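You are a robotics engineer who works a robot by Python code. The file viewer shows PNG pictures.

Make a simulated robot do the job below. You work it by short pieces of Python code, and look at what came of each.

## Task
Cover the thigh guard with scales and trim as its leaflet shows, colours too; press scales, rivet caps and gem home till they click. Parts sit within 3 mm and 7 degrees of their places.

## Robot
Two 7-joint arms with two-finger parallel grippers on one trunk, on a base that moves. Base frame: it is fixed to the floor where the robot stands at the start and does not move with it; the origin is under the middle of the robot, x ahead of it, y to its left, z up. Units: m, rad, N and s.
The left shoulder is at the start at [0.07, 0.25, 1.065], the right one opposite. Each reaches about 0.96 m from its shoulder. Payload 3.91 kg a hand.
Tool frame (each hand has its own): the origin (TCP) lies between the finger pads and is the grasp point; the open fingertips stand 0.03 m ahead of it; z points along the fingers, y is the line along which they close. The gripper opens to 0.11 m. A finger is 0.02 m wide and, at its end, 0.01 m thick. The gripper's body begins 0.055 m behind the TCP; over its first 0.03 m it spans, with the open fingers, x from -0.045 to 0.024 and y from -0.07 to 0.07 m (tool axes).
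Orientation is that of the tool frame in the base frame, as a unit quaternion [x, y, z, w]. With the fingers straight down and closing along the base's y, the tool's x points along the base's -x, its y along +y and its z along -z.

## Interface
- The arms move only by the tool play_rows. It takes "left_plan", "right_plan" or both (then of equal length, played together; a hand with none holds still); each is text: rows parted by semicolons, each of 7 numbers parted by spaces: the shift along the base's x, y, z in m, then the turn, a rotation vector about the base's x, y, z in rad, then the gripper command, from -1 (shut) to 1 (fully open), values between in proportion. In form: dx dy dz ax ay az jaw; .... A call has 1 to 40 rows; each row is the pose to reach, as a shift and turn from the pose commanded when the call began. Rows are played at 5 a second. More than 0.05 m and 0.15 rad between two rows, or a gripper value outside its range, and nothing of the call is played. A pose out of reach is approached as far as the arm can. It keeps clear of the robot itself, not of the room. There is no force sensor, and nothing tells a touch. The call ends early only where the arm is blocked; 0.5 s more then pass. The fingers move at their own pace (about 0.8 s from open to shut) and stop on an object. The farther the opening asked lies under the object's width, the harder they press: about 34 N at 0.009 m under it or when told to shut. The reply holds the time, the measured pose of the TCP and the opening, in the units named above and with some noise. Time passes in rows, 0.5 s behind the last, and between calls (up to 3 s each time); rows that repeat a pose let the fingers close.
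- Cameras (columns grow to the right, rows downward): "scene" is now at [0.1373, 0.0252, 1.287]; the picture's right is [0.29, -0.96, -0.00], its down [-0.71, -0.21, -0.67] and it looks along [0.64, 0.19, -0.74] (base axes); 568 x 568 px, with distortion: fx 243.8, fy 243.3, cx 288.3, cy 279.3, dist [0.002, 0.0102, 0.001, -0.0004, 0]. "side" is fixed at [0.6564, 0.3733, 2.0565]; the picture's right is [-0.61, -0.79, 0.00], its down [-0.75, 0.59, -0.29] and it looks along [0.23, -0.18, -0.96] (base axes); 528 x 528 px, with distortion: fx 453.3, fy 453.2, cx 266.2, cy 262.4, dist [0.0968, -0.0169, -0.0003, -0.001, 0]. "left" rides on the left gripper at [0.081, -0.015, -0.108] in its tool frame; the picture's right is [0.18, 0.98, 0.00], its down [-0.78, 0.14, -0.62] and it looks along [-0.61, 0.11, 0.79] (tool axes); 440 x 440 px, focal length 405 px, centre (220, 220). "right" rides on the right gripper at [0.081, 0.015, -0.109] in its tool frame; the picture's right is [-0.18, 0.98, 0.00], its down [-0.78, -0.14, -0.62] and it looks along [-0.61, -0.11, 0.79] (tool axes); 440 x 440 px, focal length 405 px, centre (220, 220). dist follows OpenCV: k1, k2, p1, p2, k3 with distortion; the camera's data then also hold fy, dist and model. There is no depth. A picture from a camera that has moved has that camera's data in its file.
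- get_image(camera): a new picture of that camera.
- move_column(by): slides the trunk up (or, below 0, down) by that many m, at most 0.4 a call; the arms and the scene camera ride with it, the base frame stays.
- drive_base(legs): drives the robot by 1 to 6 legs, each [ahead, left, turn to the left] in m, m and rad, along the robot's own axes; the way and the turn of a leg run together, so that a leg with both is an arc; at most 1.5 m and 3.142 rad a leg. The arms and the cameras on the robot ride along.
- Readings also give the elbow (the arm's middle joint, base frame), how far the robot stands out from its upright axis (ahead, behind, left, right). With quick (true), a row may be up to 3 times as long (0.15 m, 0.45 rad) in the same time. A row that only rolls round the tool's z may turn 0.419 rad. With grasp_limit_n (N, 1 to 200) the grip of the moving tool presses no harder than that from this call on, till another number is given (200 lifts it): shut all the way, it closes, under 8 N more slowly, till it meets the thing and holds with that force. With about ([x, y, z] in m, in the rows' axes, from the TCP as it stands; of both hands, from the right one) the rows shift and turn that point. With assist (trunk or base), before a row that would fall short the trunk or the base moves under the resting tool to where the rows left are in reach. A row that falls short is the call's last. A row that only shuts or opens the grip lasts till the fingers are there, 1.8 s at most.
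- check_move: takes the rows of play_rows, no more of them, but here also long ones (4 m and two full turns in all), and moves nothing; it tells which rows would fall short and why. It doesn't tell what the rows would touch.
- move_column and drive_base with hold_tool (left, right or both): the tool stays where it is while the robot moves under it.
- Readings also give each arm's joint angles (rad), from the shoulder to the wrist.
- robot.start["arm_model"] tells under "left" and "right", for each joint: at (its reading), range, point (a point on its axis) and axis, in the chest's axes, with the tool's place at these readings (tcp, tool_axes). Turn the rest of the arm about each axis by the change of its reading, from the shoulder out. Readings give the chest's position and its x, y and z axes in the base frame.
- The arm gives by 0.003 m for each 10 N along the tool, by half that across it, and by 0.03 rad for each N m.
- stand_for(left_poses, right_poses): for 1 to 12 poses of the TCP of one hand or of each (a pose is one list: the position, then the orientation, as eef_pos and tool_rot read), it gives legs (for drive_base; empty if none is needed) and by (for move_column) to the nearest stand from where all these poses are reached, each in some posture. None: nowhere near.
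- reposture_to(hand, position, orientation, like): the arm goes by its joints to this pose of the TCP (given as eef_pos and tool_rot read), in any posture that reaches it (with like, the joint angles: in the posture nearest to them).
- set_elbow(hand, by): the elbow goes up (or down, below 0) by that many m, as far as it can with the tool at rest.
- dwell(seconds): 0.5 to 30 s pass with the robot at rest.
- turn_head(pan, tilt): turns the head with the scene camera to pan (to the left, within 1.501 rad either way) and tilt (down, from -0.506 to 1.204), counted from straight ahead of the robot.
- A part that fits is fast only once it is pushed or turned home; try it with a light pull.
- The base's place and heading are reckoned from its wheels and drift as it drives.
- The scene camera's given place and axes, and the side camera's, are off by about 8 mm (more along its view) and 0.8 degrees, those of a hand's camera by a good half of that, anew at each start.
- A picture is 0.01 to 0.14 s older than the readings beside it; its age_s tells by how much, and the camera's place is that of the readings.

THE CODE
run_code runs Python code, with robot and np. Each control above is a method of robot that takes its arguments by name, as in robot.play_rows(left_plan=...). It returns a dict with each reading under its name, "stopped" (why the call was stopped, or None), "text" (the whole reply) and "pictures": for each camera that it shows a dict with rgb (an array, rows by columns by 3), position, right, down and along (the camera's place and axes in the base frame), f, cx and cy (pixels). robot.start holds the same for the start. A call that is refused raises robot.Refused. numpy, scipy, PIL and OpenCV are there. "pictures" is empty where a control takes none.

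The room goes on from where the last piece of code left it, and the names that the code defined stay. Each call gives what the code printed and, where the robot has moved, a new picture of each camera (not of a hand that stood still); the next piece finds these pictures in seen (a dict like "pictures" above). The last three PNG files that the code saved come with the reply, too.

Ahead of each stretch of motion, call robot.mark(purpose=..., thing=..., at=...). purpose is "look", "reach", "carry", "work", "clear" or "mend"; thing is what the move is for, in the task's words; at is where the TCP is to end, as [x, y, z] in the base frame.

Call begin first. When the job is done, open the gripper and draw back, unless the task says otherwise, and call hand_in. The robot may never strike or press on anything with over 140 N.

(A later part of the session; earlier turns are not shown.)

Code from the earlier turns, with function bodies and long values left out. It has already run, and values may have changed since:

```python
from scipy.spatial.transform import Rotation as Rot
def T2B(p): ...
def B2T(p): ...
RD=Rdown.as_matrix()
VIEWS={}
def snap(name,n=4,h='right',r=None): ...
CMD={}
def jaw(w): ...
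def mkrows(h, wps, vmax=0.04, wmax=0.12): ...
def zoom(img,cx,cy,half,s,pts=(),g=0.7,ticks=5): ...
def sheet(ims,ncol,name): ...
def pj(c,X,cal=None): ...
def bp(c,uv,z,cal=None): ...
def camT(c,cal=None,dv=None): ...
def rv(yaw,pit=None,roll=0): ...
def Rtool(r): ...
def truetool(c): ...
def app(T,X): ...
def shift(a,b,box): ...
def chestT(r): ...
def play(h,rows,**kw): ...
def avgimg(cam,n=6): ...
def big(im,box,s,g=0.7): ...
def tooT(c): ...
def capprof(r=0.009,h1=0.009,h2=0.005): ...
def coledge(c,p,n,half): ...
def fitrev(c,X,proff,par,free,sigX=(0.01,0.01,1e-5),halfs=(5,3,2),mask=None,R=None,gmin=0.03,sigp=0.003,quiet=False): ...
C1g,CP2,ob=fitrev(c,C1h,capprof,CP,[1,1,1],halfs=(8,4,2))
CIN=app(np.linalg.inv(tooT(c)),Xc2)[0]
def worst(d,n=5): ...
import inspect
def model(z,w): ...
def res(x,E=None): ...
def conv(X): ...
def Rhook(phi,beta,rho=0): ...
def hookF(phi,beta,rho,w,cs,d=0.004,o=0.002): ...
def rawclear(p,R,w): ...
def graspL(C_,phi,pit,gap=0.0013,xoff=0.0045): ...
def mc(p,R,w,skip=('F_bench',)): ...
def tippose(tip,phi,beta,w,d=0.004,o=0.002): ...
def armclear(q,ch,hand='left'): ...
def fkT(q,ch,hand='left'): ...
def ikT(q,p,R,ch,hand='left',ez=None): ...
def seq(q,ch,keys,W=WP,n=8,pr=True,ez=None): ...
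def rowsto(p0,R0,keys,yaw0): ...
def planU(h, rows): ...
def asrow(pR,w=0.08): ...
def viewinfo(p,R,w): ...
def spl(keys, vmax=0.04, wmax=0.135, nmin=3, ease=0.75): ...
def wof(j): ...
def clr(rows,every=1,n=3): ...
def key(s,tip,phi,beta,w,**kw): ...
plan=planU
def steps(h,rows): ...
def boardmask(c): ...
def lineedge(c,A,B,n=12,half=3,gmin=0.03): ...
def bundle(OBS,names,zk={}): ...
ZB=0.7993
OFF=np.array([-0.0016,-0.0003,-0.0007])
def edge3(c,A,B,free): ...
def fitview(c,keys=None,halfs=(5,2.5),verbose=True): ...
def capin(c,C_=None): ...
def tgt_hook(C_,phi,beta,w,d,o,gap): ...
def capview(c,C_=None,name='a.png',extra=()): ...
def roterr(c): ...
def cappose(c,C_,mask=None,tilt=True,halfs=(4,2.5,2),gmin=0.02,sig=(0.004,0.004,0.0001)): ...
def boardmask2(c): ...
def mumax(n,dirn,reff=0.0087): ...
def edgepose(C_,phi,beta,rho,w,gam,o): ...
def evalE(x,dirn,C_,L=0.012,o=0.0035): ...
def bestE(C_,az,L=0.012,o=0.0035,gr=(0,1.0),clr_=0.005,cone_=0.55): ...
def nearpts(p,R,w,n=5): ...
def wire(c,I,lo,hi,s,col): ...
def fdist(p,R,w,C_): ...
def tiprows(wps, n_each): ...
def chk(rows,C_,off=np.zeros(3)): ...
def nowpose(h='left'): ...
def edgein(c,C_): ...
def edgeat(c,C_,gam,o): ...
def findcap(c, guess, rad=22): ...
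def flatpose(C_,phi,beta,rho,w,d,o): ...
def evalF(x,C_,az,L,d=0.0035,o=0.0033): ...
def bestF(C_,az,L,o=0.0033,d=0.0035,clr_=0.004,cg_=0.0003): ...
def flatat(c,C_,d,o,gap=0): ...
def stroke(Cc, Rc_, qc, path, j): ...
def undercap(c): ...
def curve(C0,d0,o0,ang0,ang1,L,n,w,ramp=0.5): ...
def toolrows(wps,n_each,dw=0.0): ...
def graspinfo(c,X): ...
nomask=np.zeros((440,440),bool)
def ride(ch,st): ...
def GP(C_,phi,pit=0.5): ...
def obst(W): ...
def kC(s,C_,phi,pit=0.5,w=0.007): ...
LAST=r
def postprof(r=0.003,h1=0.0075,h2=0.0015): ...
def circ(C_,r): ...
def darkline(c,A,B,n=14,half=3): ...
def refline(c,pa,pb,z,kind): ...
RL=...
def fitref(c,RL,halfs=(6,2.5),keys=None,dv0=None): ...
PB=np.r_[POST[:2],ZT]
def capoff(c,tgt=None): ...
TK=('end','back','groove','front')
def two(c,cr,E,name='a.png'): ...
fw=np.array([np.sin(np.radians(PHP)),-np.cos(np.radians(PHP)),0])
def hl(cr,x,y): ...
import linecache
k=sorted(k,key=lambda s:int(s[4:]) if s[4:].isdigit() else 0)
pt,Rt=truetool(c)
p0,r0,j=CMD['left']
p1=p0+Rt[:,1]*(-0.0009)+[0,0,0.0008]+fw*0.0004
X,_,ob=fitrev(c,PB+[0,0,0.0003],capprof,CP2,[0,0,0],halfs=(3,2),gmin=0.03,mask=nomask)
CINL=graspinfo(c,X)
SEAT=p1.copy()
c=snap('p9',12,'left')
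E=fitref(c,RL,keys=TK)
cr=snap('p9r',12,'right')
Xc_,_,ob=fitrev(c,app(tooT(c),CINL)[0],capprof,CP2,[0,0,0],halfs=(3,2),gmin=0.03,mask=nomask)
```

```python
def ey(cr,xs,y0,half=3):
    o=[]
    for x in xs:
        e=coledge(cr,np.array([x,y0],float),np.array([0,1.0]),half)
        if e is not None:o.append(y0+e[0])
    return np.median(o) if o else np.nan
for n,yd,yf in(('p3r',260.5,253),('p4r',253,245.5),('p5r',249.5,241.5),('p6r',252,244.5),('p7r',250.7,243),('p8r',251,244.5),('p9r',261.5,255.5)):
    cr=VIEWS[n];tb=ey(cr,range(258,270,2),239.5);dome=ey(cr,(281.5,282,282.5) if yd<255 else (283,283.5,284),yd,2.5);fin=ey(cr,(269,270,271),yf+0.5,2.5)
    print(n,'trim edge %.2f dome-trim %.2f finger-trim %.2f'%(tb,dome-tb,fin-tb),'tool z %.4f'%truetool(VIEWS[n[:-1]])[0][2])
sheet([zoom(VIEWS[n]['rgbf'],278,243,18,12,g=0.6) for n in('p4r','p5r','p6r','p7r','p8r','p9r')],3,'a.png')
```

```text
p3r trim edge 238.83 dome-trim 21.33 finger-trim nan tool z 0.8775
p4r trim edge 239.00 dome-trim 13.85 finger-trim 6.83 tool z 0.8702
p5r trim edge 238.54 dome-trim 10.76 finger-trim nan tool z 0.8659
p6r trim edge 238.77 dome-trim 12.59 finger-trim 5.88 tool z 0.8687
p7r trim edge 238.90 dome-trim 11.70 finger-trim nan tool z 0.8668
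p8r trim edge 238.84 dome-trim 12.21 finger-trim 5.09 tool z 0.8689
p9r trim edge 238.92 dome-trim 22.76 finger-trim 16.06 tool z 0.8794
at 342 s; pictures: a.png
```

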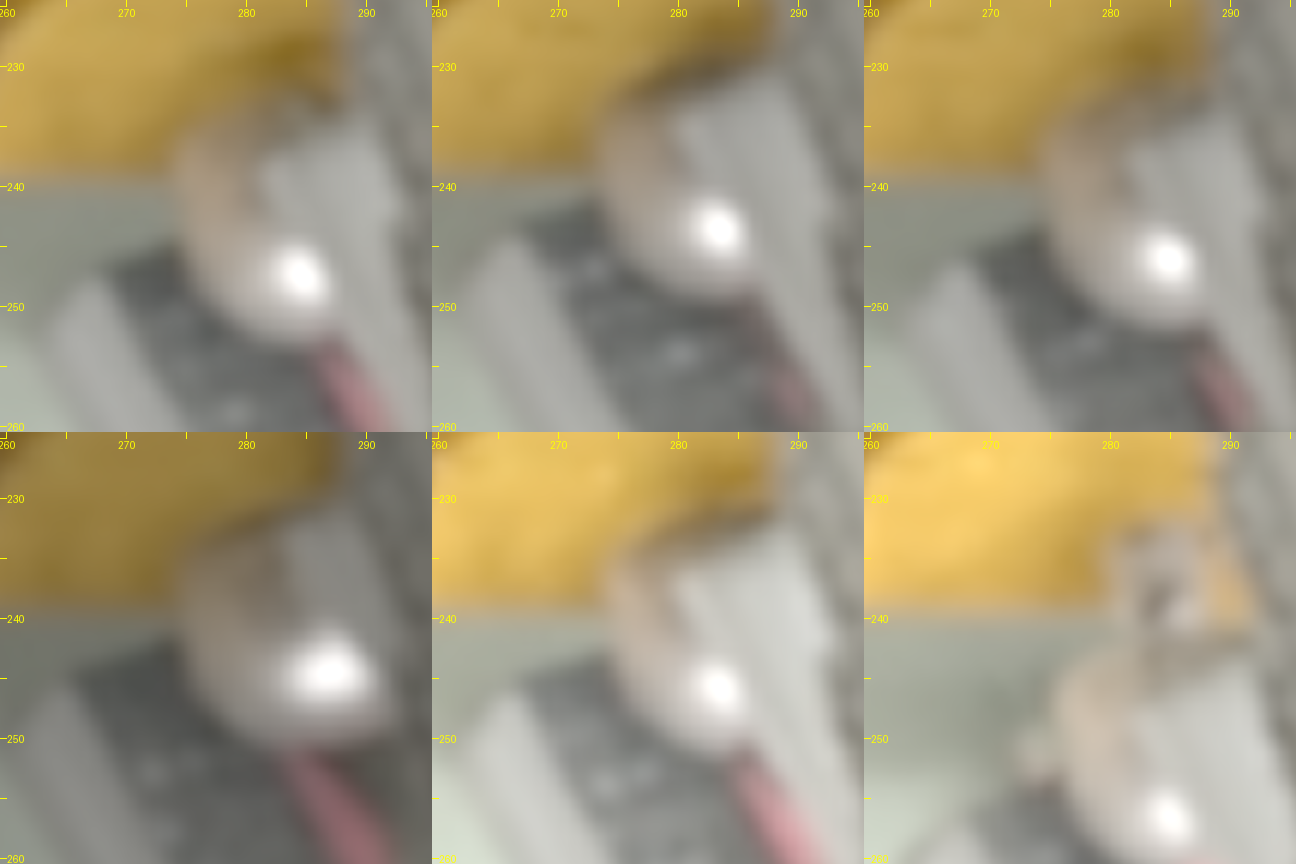

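```python
p0,r0,j=CMD['left'];SEAT=np.array([p0[0]+0.0001,p0[1]+0.0001,0.8699]);print(p0,SEAT)
robot.mark(purpose='work',thing='rivet cap',at=[float(x) for x in T2B(SEAT)])
r=play('left',mkrows('left',[(SEAT+[0,0,0.004],r0,j,3)]));cr=snap('p10r',8,'right')
def dome(cr,yd):
    tb=ey(cr,range(258,270,2),239.5);return round(float(ey(cr,(281.5,282,282.5),yd,3.5)-tb),2),round(float(tb),2)
d1=dome(cr,254.5);print(d1)
if d1[0]<17.5:
    r=play('left',mkrows('left',[(SEAT,r0,j,1),(SEAT+[0,0,-0.011]+fw*0.0015,r0,j,4)]));c=snap('p11',12,'left');E=fitref(c,RL,keys=TK);capoff(c);print(roterr(c));cr=snap('p11r',12,'right');two(c,cr,E);print(dome(cr,249.5))
    Xc_,_,ob=fitrev(c,app(tooT(c),CINL)[0],capprof,CP2,[0,0,0],halfs=(3,2),gmin=0.03,mask=nomask);print('cap in hand',np.round(app(np.linalg.inv(tooT(c)),Xc_)[0]*1000,2))
```

```text
[ 0.782  -0.6511  0.8812] [ 0.7821 -0.651   0.8699]
t 343.3 stopped None T [ 0.7811 -0.6522  0.8724] w 0.0169 elbow [ 0.745 -0.21   1.105] q [ 1.21 -0.01 -1.51  0.98  1.55 -1.02  2.43] chest z 1.246
p10r tool [ 0.5831 -0.7487  0.9388] rot [ 0.0562 -0.353   0.3099] cmd-meas [ 0.3467 -0.168   0.3136] [0.0005 0.0019 0.001 ]
(16.79, 238.81)
t 344.6 stopped None T [ 0.7816 -0.6504  0.8658] w 0.0168 elbow [ 0.738 -0.215  1.102] q [ 1.19 -0.02 -1.5   0.95  1.55 -1.02  2.41] chest z 1.2461
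p11 tool [ 0.7814 -0.6504  0.8664] rot [-0.2787  0.4463  1.1075] cmd-meas [ 0.1188 -1.9815 -7.479 ] [-0.0046 -0.0015  0.0022]
dv [-0.23 -0.51  0.06 -0.05  0.04  0.13] {'end': (14, -0.01), 'groove': (6, 0.08), 'front': (5, 0.1)}
cap base minus seat [-0.57 -0.12 -2.2 ]
[ 2.5  2.9 -3.3]
p11r tool [ 0.5829 -0.7485  0.9386] rot [ 0.0552 -0.3528  0.3092] cmd-meas [ 0.5844 -0.3493  0.4486] [0.0014 0.0017 0.0016]
(10.97, 238.24)
rev [ 0.7776 -0.6585  0.8323] par [9.19 6.04 8.54] n 66 mad 0.53
cap in hand [-9.02 -0.16 33.97]
at 345 s; pictures: scene, left, side, a.png
```

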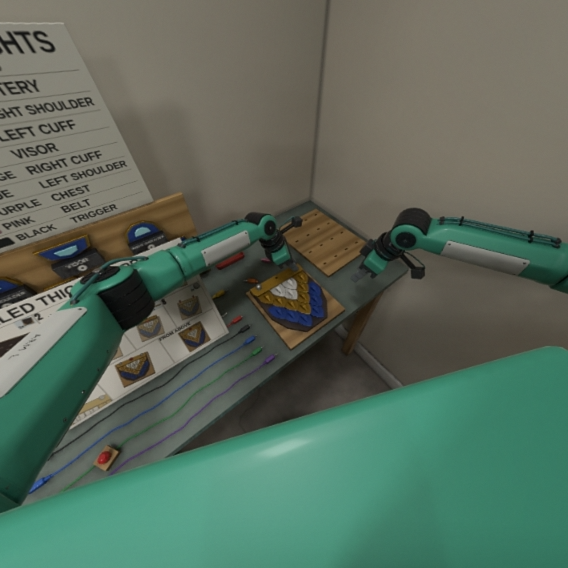

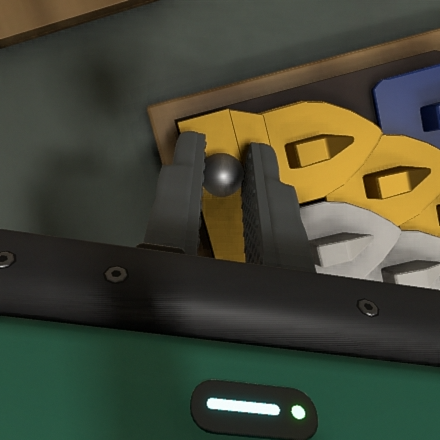

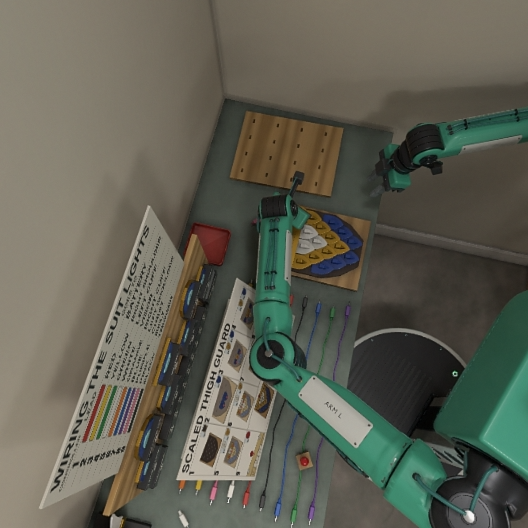

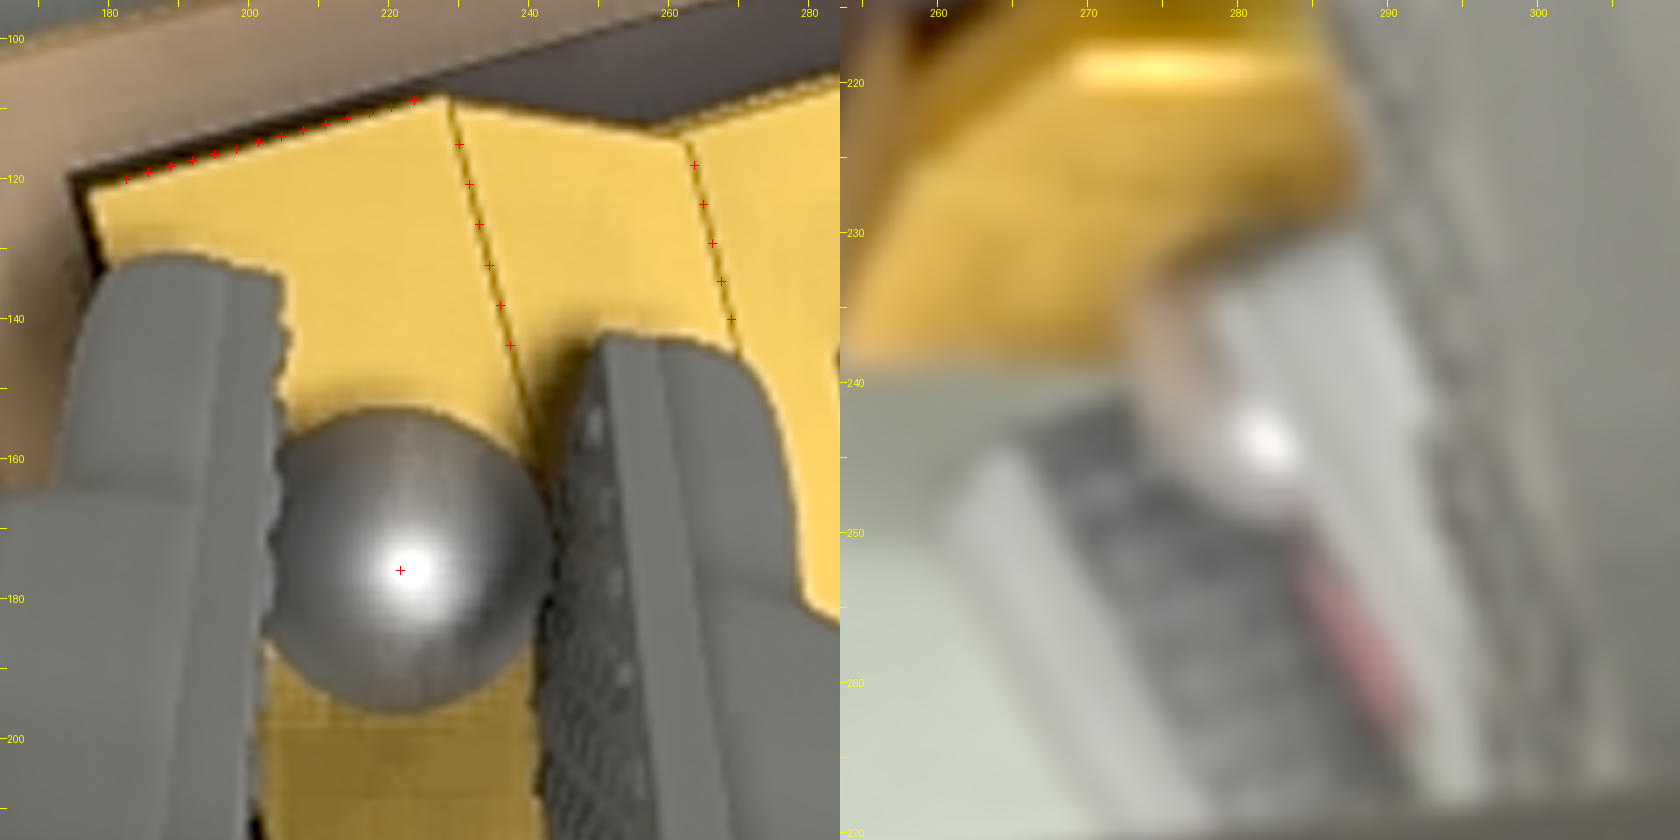

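```python
p0,r0,j=CMD['left'];p1=np.array([SEAT[0],SEAT[1],0.8716])
r=play('left',mkrows('left',[(SEAT+[0,0,-0.002],r0,j,2),(p1,r0,j,2)]));c=snap('p12',12,'left');E=fitref(c,RL,keys=TK);capoff(c);print(roterr(c));cr=snap('p12r',12,'right');two(c,cr,E);print(dome(cr,251))
```

```text
t 345.8 stopped None T [ 0.7797 -0.6521  0.8673] w 0.0168 elbow [ 0.74  -0.214  1.101] q [ 1.2  -0.01 -1.5   0.98  1.54 -1.02  2.43] chest z 1.2454
p12 tool [ 0.7812 -0.6518  0.87  ] rot [-0.2809  0.4398  1.1078] cmd-meas [0.9637 0.8358 1.5884] [-0.0025  0.005   0.0019]
dv [ 0.29  1.06 -0.1   0.09 -0.06  0.07] {'end': (14, -0.01), 'groove': (7, -0.14), 'front': (5, -0.16)}
cap base minus seat [-0.03  0.06  1.24]
[ 4.2 -3.2 -2.2]
p12r tool [ 0.5826 -0.7507  0.9378] rot [ 0.0562 -0.3522  0.3093] cmd-meas [0.9    1.7903 1.2994] [0.0004 0.0011 0.0016]
(10.86, 240.05)
at 346 s; pictures: scene, side, a.png
```

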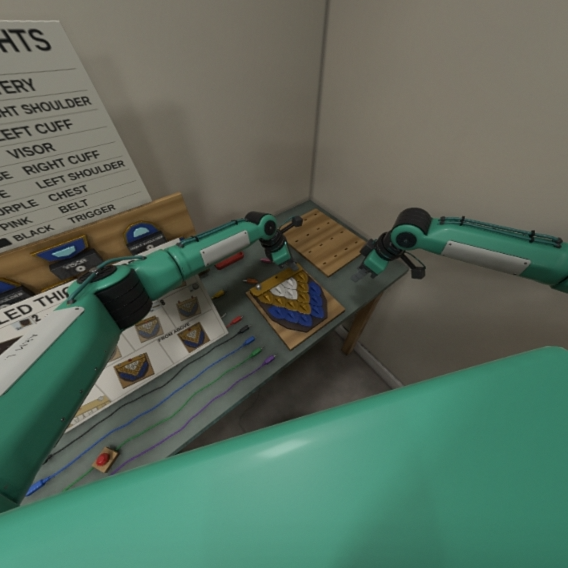

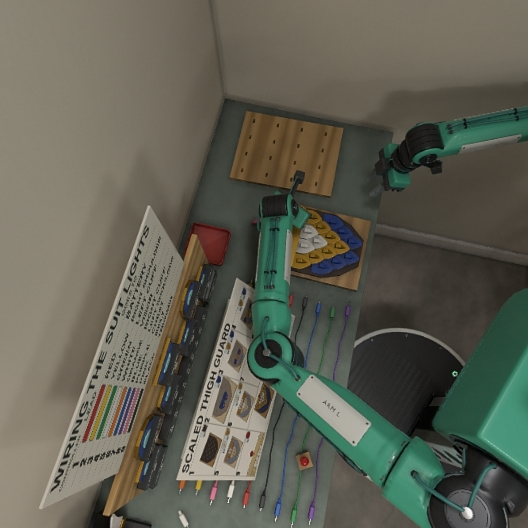

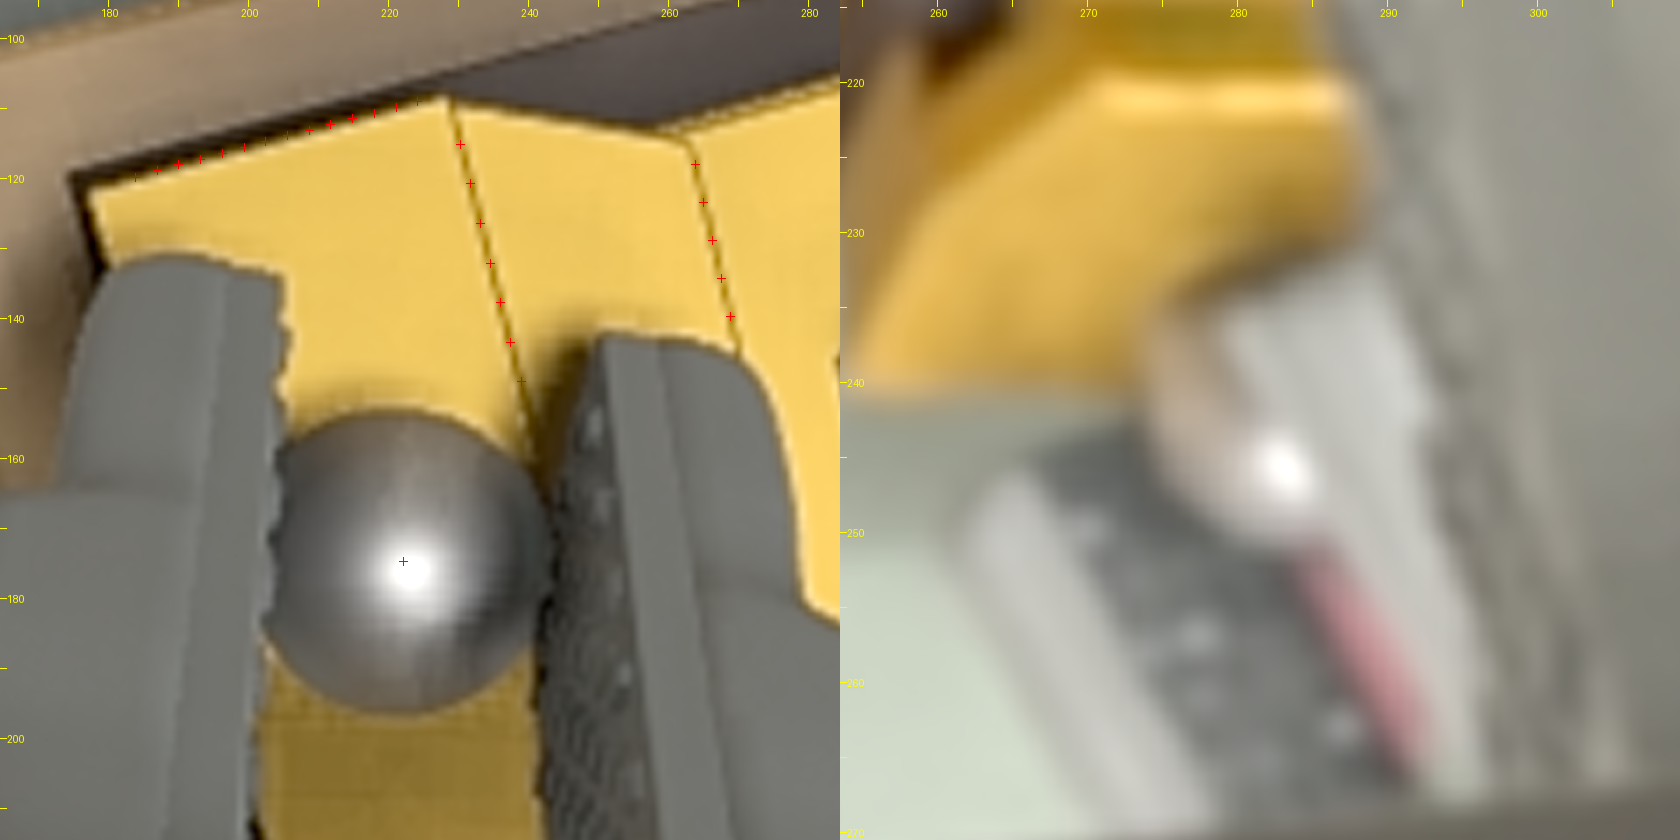

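```python
a_,b_=VIEWS['p9r'],VIEWS['p12r']
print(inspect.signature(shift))
for nm,box in(('tray',(60,170,110,240)),('tray corner',(160,125,205,150)),('board corner',(228,200,250,232)),('trim end',(250,212,275,243)),('cap1',(405,228,438,252)),('blue',(360,90,420,140))):print(nm,shift(a_,b_,box),shift(a_,VIEWS['p11r'],box))
sheet([zoom(VIEWS['d_left']['rgbf'],349,230,32,11),zoom(VIEWS['n20']['rgbf'],277,20,32,11),zoom(VIEWS['n20']['rgbf'],110,20,32,11)],3,'a.png')
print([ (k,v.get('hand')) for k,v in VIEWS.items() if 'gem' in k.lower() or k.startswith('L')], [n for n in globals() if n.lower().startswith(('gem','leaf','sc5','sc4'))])
```

```text
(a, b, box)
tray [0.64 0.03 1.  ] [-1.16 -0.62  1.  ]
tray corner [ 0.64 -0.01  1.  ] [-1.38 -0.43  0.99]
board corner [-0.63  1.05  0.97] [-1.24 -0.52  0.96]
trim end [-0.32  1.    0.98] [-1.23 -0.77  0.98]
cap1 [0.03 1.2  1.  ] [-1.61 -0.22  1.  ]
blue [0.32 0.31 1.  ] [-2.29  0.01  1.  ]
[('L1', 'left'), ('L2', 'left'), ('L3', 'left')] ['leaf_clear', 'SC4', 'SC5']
at 346 s; pictures: none, as the robot has not moved
```

```python
sheet([zoom(VIEWS['d_left']['rgbf'],349,230,32,11),zoom(VIEWS['n20']['rgbf'],277,20,32,11),zoom(VIEWS['n20']['rgbf'],110,30,44,8)],3,'g1.png')
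sd=avgimg('side',12);sc=avgimg('scene',12)
sheet([zoom(sd['rgbf'],304,461,16,22),zoom(sc['rgbf'],105,459,20,17),zoom(sc['rgbf'],80,400,44,8)],3,'g2.png')
import os;print(os.getcwd(),os.listdir('.'))
```

```text
/workdir/runs/start0 ['now.json', '.link', '.new', 'a.png', '.mark', 'c.png', 'scene.png', '.shown', 'printed.txt', 'left.png', 'pics', 'g2.png', 'g1.png', 'side.png', 'b.png']
at 346 s; pictures: none, as the robot has not moved
```

View /workdir/runs/start0/g1.png

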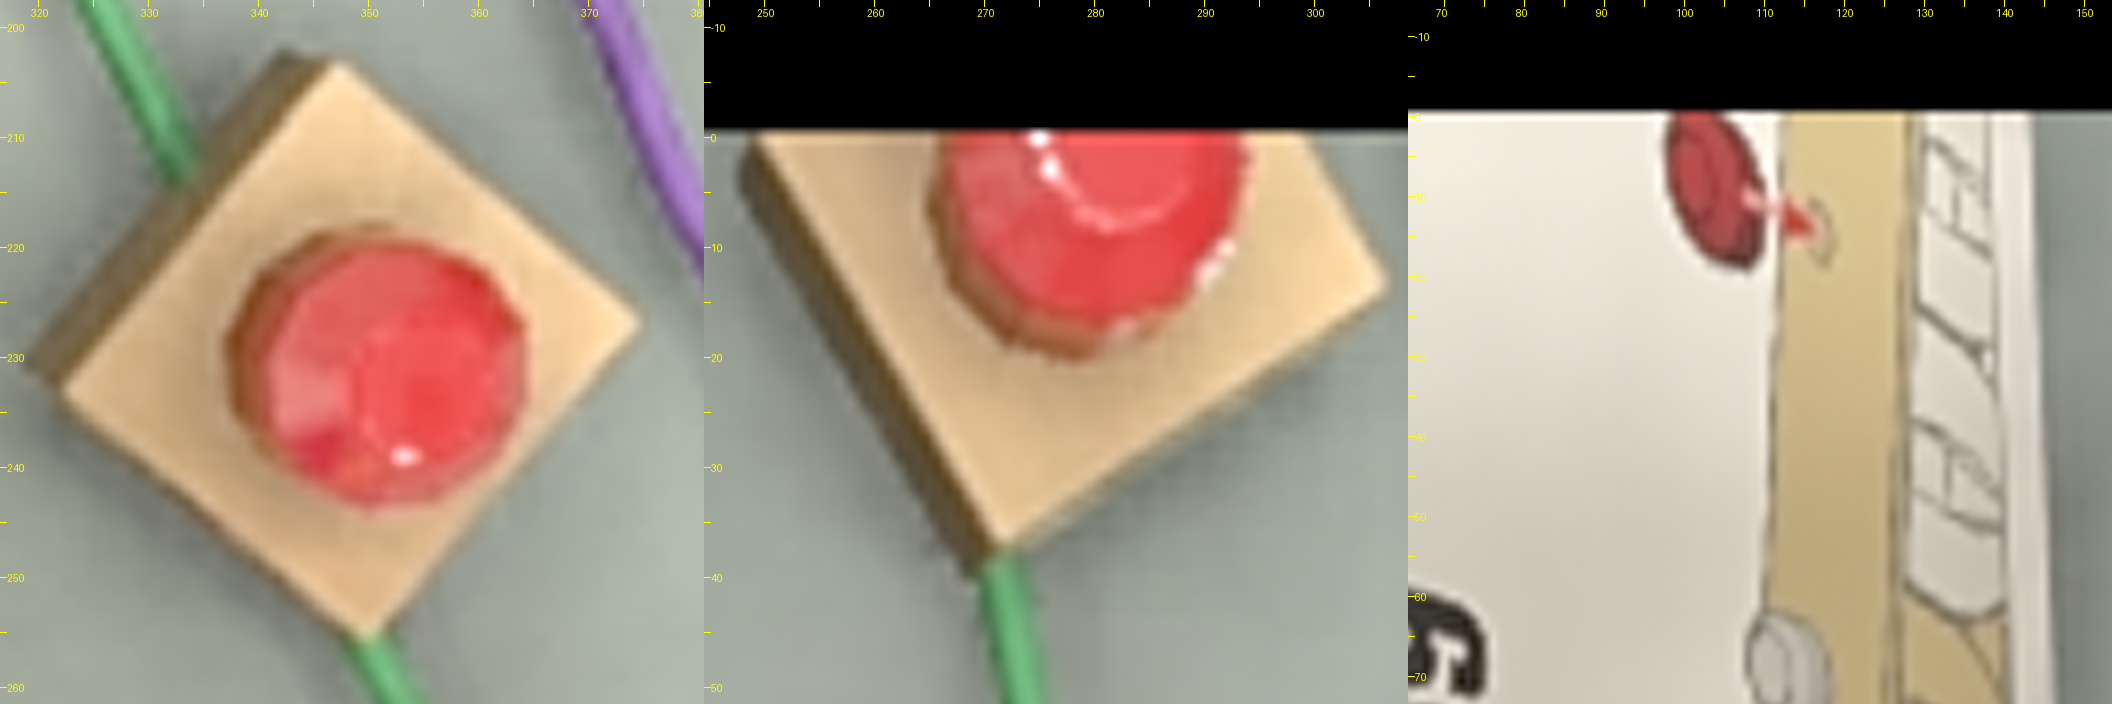

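View /workdir/runs/start0/g2.png

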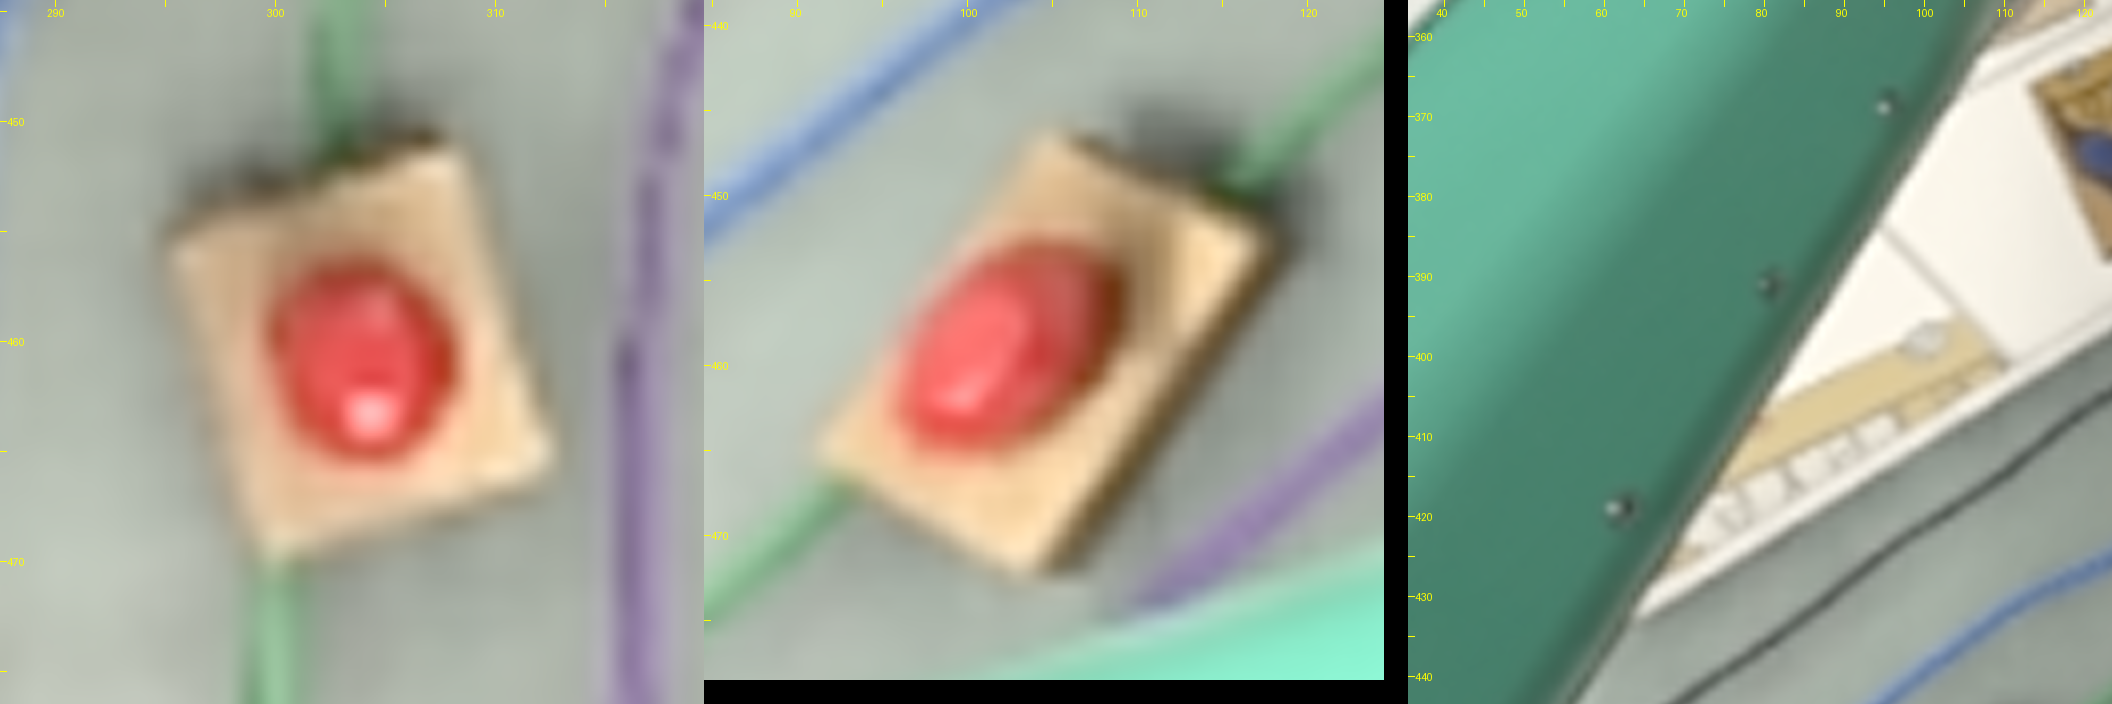

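```python
c=VIEWS['d_left'];print(camT(c)[0])
for top,bot in(((347.2,202.8),(342.0,201.8)),((322,232.8),(318.3,230.5))):
    B=bp(c,bot,ZB);zs=np.arange(0.80,0.83,0.0002);e=[np.linalg.norm(pj(c,[B[0],B[1],z])[0]-top) for z in zs];print(B,zs[np.argmin(e)],min(e))
ZH=0.8113
H4=bp(c,[(347.2,202.8),(374.8,226.8),(350,256),(322,232.8)],ZH);print(H4,np.linalg.norm(np.diff(np.r_[H4,H4[:1]],axis=0),axis=1));GC=H4.mean(0);print(GC)
def gemprof(r=0.0105,h1=0.005,r2=0.006,h2=0.005):return [(r,0),(r,h1),(r2,h1+h2)]
Xg,par,ob=fitrev(c,GC,gemprof,[0.0105,0.005,0.006,0.005],[1,1,0,0],halfs=(3,2),gmin=0.05,sigX=(0.0005,0.0005,1e-5))
for uv in((356,232.3),(352.3,231.7)):
    zs=np.arange(0.80,0.84,0.0002);e=[np.linalg.norm(pj(c,[Xg[0],Xg[1],z])[0]-uv) for z in zs];print(uv,zs[np.argmin(e)],min(e))
pts=np.concatenate([pj(c,circ(Xg,par[0]))[::2],pj(c,circ(Xg+[0,0,par[1]],par[0]))[::2]])
sheet([zoom(c['rgbf'],350,231,20,20,pts=pts),zoom(c['rgbf'],350,231,20,20,g=1.0)],2,'a.png')
```

```text
[ 0.7317 -0.1317  1.1534]
[ 0.6167 -0.043   0.7993] 0.8109999999999988 0.5844160605084583
[ 0.6453 -0.0259  0.7993] 0.809799999999999 0.1198368758871664
[[ 0.6165 -0.0435  0.8113]
 [ 0.5995 -0.014   0.8113]
 [ 0.6285  0.0031  0.8113]
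 [ 0.6458 -0.0263  0.8113]] [0.0341 0.0337 0.0341 0.034 ]
[ 0.6226 -0.0202  0.8113]
rev [ 0.6227 -0.0201  0.8113] par [10.08  9.23  6.    5.  ] n 39 mad 0.13
(356, 232.3) 0.8265999999999971 1.0230459311822333
(352.3, 231.7) 0.8197999999999979 0.0322104014849775
at 346 s; pictures: a.png
```

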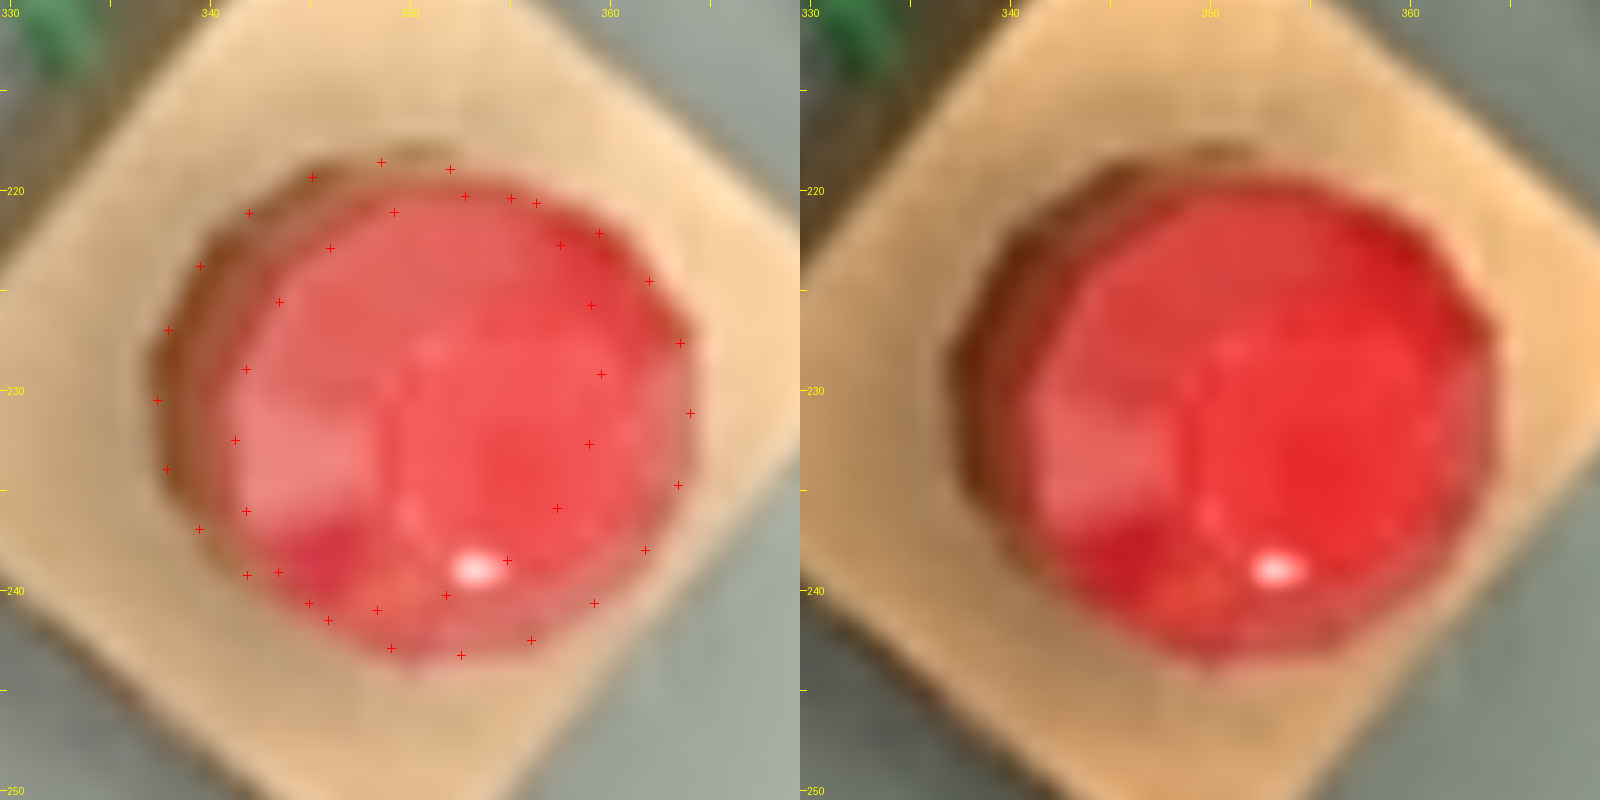

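```python
GEM=np.array([0.6227,-0.0201,0.8103]);HOLE=np.array([0.780,-0.5881,0.8350])
ch=chestT(LAST);qn=np.array(LAST['left_joint angles']);print(ch[0])
def GG(C_,phi,pit=0.0,h=0.0025):
    R=Rtool(rv(np.radians(phi+90),pit));return np.array(C_)+[0,0,h+0.01*abs(np.sin(pit))]-0.0297*R[:,2]-OFF,R
for phg,pit in((-44.6,0),(-74.6,0),(-74.6,0.15),(-14.6,0)):
    W4=dict(a=GG((0.77,-0.63,0.89),-30,0.4),b=GG((0.69,-0.35,0.93),(-30+phg)/2-10,0.2),c=GG(GEM+[0.005,-0.03,0.06],phg,pit),G=GG(GEM,phg,pit),d=GG((0.69,-0.35,0.92),-76,pit),H=GG(HOLE,-76,pit))
    print(phg,pit,worst(rawclear(*W4['G'],0.04),3),'|',worst(rawclear(*W4['b'],0.04),2));seq(qn,ch,['a','b','c','G','c','d','H'],W=W4)
```

```text
[ 0.2477 -0.2448  1.2454]
-44.6 0 F_bench 13.5, F_plugs 52.3, F_leaf 70.7 | F_leaf 77.0, B_leaf 80.8
a   e0.0000 [ 1.29  0.07 -1.52  1.14  1.55 -1.16  2.48] min|q6| 1.04 0.056 leaf [ 0.764 -0.191  1.137]
b   e0.0000 [ 1.38  0.67 -1.63  2.06  1.47 -1.32  2.55] min|q6| 1.18 0.097 leaf [0.795 0.041 1.184]
c   e0.0079 [ 1.81  1.39 -2.5   2.51  1.01 -1.14  2.43] min|q6| 1.14 0.175 leaf [0.643 0.282 1.251]
G   e0.0050 [ 1.66  1.42 -2.56  2.44  0.81 -1.02  2.44] min|q6| 1.02 0.160 leaf [0.633 0.289 1.237]
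c   e0.0094 [ 1.86  1.38 -2.56  2.51  1.02 -1.12  2.43] min|q6| 1.04 0.173 leaf [0.647 0.279 1.256]
d   e0.0042 [ 1.83  0.43 -2.16  2.07  1.56 -1.04  2.23] min|q6| 1.02 0.141 sign [ 0.8  -0.05  1.33]
H   e0.0000 [ 1.51 -0.1  -2.05  1.05  1.76 -1.13  1.78] min|q6| 1.04 0.094 leaf [ 0.748 -0.253  1.211]
-74.6 0 F_bench 13.5, F_plugs 49.0, F_leaf 80.9 | F_leaf 81.1, B_leaf 83.8
a   e0.0000 [ 1.29  0.07 -1.52  1.14  1.55 -1.16  2.48] min|q6| 1.04 0.056 leaf [ 0.764 -0.191  1.137]
b   e0.0000 [ 1.38  0.65 -1.62  2.03  1.52 -1.36  2.27] min|q6| 1.18 0.096 leaf [0.797 0.033 1.184]
c   e0.0076 [ 1.78  1.4  -2.47  2.51  1.01 -1.15  1.9 ] min|q6| 1.15 0.175 leaf [0.641 0.284 1.248]
G   e0.0047 [ 1.66  1.42 -2.56  2.44  0.81 -1.02  1.92] min|q6| 1.02 0.160 leaf [0.633 0.289 1.237]
c   e0.0094 [ 1.86  1.38 -2.56  2.51  1.02 -1.12  1.91] min|q6| 1.04 0.173 leaf [0.647 0.279 1.257]
d   e0.0042 [ 1.8   0.44 -2.12  2.07  1.54 -1.07  2.23] min|q6| 1.05 0.139 sign [ 0.802 -0.044  1.319]
H   e0.0000 [ 1.49 -0.09 -2.02  1.05  1.73 -1.15  1.78] min|q6| 1.07 0.092 leaf [ 0.749 -0.25   1.206]
-74.6 0.15 F_bench 13.5, F_plugs 48.6, F_leaf 80.6 | F_leaf 81.1, B_leaf 83.8
a   e0.0000 [ 1.29  0.07 -1.52  1.14  1.55 -1.16  2.48] min|q6| 1.04 0.056 leaf [ 0.764 -0.191  1.137]
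b   e0.0000 [ 1.38  0.65 -1.62  2.03  1.52 -1.36  2.27] min|q6| 1.18 0.096 leaf [0.797 0.033 1.184]
c   e0.0000 [ 1.23  1.48 -1.84  2.46  1.22 -1.21  1.7 ] min|q6| 1.21 0.157 leaf [0.613 0.301 1.224]
G   e0.0000 [ 1.13  1.49 -1.93  2.37  1.08 -1.05  1.66] min|q6| 1.05 0.132 leaf [0.607 0.305 1.219]
c   e0.0000 [ 1.23  1.48 -1.84  2.46  1.22 -1.21  1.7 ] min|q6| 1.07 0.157 leaf [0.613 0.301 1.224]
d   e0.0000 [ 1.39  0.61 -1.65  2.01  1.49 -1.4   2.06] min|q6| 1.25 0.093 leaf [0.799 0.018 1.183]
H   e0.0000 [ 1.29 -0.03 -1.64  0.98  1.52 -1.35  1.66] min|q6| 1.35 0.057 leaf [ 0.748 -0.224  1.135]
-14.6 0 F_bench 13.5, F_plugs 63.2, F_leaf 67.6 | F_leaf 74.6, B_leaf 79.2
a   e0.0000 [ 1.29  0.07 -1.52  1.14  1.55 -1.16  2.48] min|q6| 1.04 0.056 leaf [ 0.764 -0.191  1.137]
b   e0.0000 [ 1.38  0.68 -1.63  2.1   1.41 -1.3   2.84] min|q6| 1.17 0.098 leaf [0.794 0.047 1.184]
c   e0.0144 [ 1.86  1.37 -2.56  2.49  1.04 -1.11  2.94] min|q6| 1.11 0.167 leaf [0.65  0.277 1.257]
G   e0.0116 [ 1.66  1.42 -2.56  2.44  0.81 -1.02  2.97] min|q6| 1.02 0.160 leaf [0.633 0.289 1.237]
c   e0.0094 [ 1.86  1.38 -2.56  2.51  1.02 -1.12  2.96] min|q6| 1.04 0.173 leaf [0.647 0.279 1.256]
d   e0.0042 [ 1.84  0.42 -2.17  2.07  1.56 -1.03  2.23] min|q6| 1.01 0.142 sign [ 0.799 -0.052  1.333]
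H   e0.0000 [ 1.51 -0.1  -2.06  1.05  1.77 -1.13  1.78] min|q6| 1.03 0.095 leaf [ 0.747 -0.253  1.213]
at 346 s; pictures: none, as the robot has not moved
```

```python
p0,r0,j=CMD['left'];robot.mark(purpose='clear',thing='rivet cap',at=[float(x) for x in T2B(p0+[0,0.01,0.035])])
p1=p0+[0,0,-0.0028]
rows=mkrows('left',[(p1,r0,j,1),(p1,r0,jaw(0.028),2),(p1+[0,0.001,0.012],r0,jaw(0.032),1),(p1+[-0.002,0.012,0.032],r0,jaw(0.038),2)])
r=play('left',rows);c=snap('p13',12,'left');cr=snap('p13r',12,'right');print(dome(cr,250))
for nm,box in(('tray',(60,170,110,240)),('board corner',(228,200,250,232)),('trim end',(250,212,275,243)),('cap1',(405,228,438,252))):print(nm,shift(VIEWS['p9r'],cr,box))
sheet([big(c['rgb'],(130,30,350,250),4),zoom(cr['rgbf'],282,243,28,15)],2,'a.png')
```

```text
t 347.3 stopped None T [ 0.7798 -0.6385  0.8986] w 0.0379 elbow [ 0.754 -0.192  1.118] q [ 1.24  0.05 -1.51  1.09  1.55 -1.04  2.49] chest z 1.2456
p13 tool [ 0.7791 -0.6382  0.8985] rot [-0.2812  0.4459  1.1083] cmd-meas [ 1.0324 -0.7804  2.3396] [-0.0021 -0.0012  0.0014]
p13r tool [ 0.5826 -0.7501  0.9377] rot [ 0.0561 -0.3523  0.3096] cmd-meas [0.863  1.267  1.3754] [0.0005 0.0012 0.0013]
(10.92, 239.35)
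tray [-0.2  -0.13  1.  ]
board corner [-1.62 -0.13  0.98]
trim end [-1.65 -0.12  0.97]
cap1 [-1.87  0.15  1.  ]
at 347 s; pictures: scene, left, side, a.png
```

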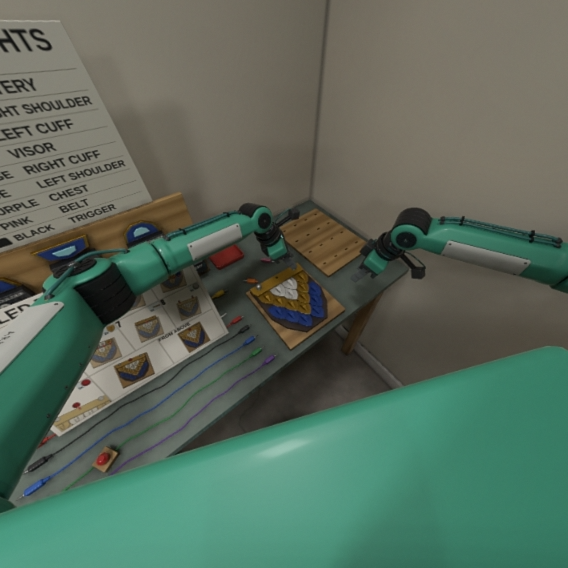

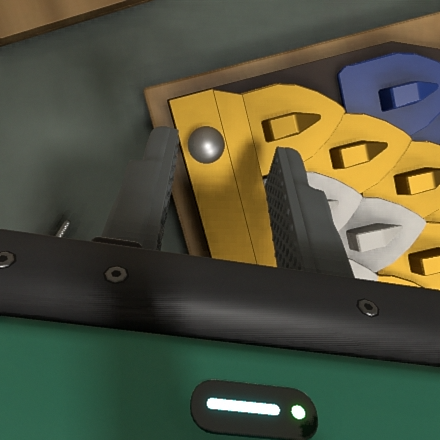

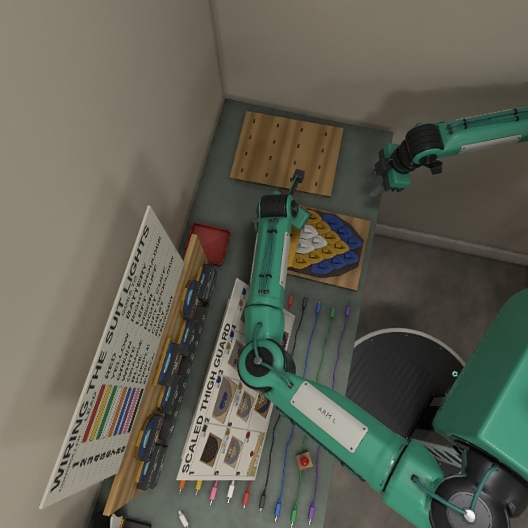

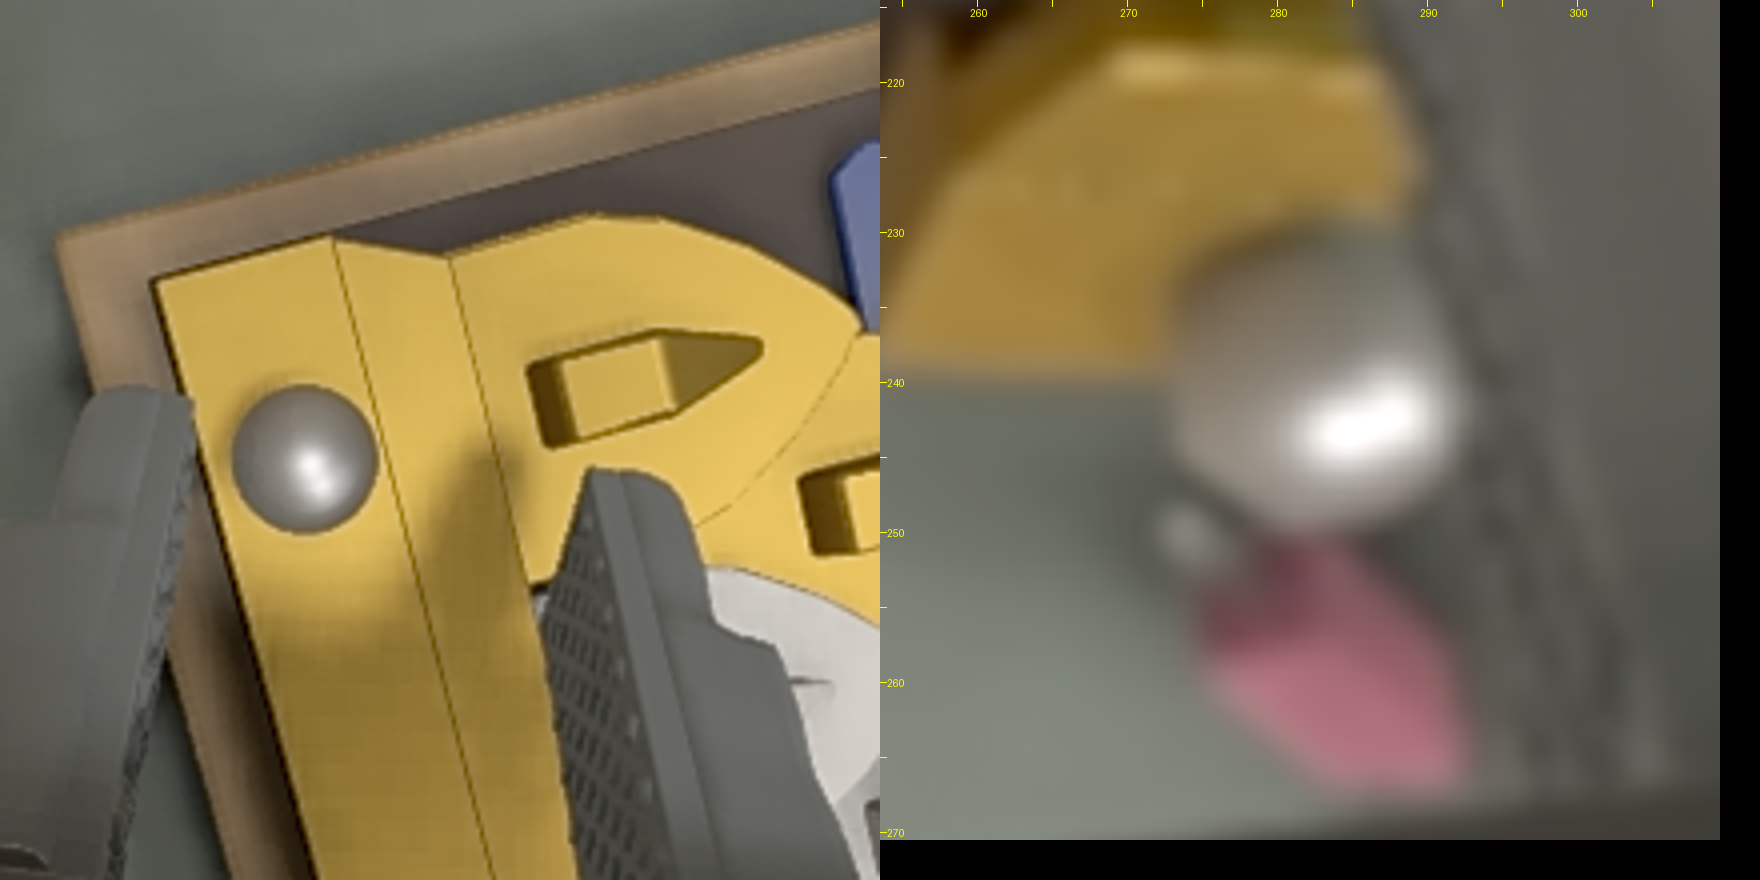

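```python
PHM,PIM=-74.6,0.2
def kT(s,tip,phi,pit,w):
    R=Rtool(rv(np.radians(phi+90),pit));return (s,np.array(tip)-0.0297*R[:,2],np.radians(phi+90),pit,w)
e0=Rot.from_rotvec(CMD['left'][1]).as_euler('ZYX')
keys=[(0,CMD['left'][0],e0[0],e0[1],0.038),kT(0.25,(0.735,-0.50,0.905),-40,0.42,0.038),kT(0.62,(0.665,-0.25,0.905),-62,0.28,0.038),kT(1,GEM+[0.004,-0.004,0.036],PHM,PIM,0.038)]
rows=spl(keys,vmax=0.045,wmax=0.12,ease=0.7);print(steps('left',rows));clr(rows,3)
ch=chestT(LAST);q=np.array(LAST['left_joint angles']);ms=[]
for p,R,j in rows:q,e=ikT(q,p,R.as_matrix()@RD,ch);ms.append(armclear(q,ch)[0])
print(np.round(q,2),np.round(min(ms),3));t=robot.check_move(left_plan=plan('left',rows))['text'];print(t)
if 'every row' in t and min(ms)>0.03:
    robot.mark(purpose='reach',thing='gem',at=[float(x) for x in T2B(GG(GEM,PHM,PIM)[0])])
    r=play('left',rows);c=snap('m1',12,'left');uv=pj(c,GEM+[0,0,0.006])[0]
    sheet([zoom(c['rgbf'],*uv,55,8,ticks=10)],1,'a.png')
```

```text
(27, np.float64(0.044239124760168946), 0.07341506850384422)
1 [ 0.779 -0.633  0.903] F_guard 41.9, F_bench 72.6, B_guard 99.7
4 [ 0.772 -0.605  0.911] F_guard 50.1, F_bench 80.8, B_guard 108.9
7 [ 0.759 -0.553  0.925] F_guard 63.7, B_leaf 89.9, F_bench 94.4
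10 [ 0.736 -0.466  0.932] B_leaf 56.9, F_guard 71.4, F_leaf 91.2
13 [ 0.699 -0.346  0.933] B_leaf 57.5, F_leaf 63.3, F_bench 102.7
16 [ 0.668 -0.225  0.933] B_leaf 88.3, F_leaf 92.5, F_bench 102.3
19 [ 0.649 -0.131  0.915] F_bench 84.9, B_leaf 97.9, F_leaf 101.9
22 [ 0.638 -0.069  0.894] F_bench 63.8, F_leaf 93.5, B_leaf 97.7
25 [ 0.634 -0.036  0.881] F_bench 50.6, F_plugs 78.9, F_leaf 89.2
27 [ 0.632 -0.023  0.875] F_bench 45.0, F_plugs 64.6, F_leaf 87.8
[ 1.15  1.52 -1.83  2.39  1.24 -1.13  1.58] 0.04
every row is in reach
t 353.8 stopped None T [ 0.6323 -0.0229  0.8726] w 0.0379 elbow [0.596 0.312 1.225] q [ 1.11  1.52 -1.8   2.4   1.23 -1.12  1.59] chest z 1.2463
m1 tool [ 0.6336 -0.0225  0.8735] rot [-0.0269  0.1993  0.2675] cmd-meas [-1.2443 -0.0136  1.9314] [ 0.0001 -0.0005  0.0004]
at 354 s; pictures: scene, left, side, a.png
```

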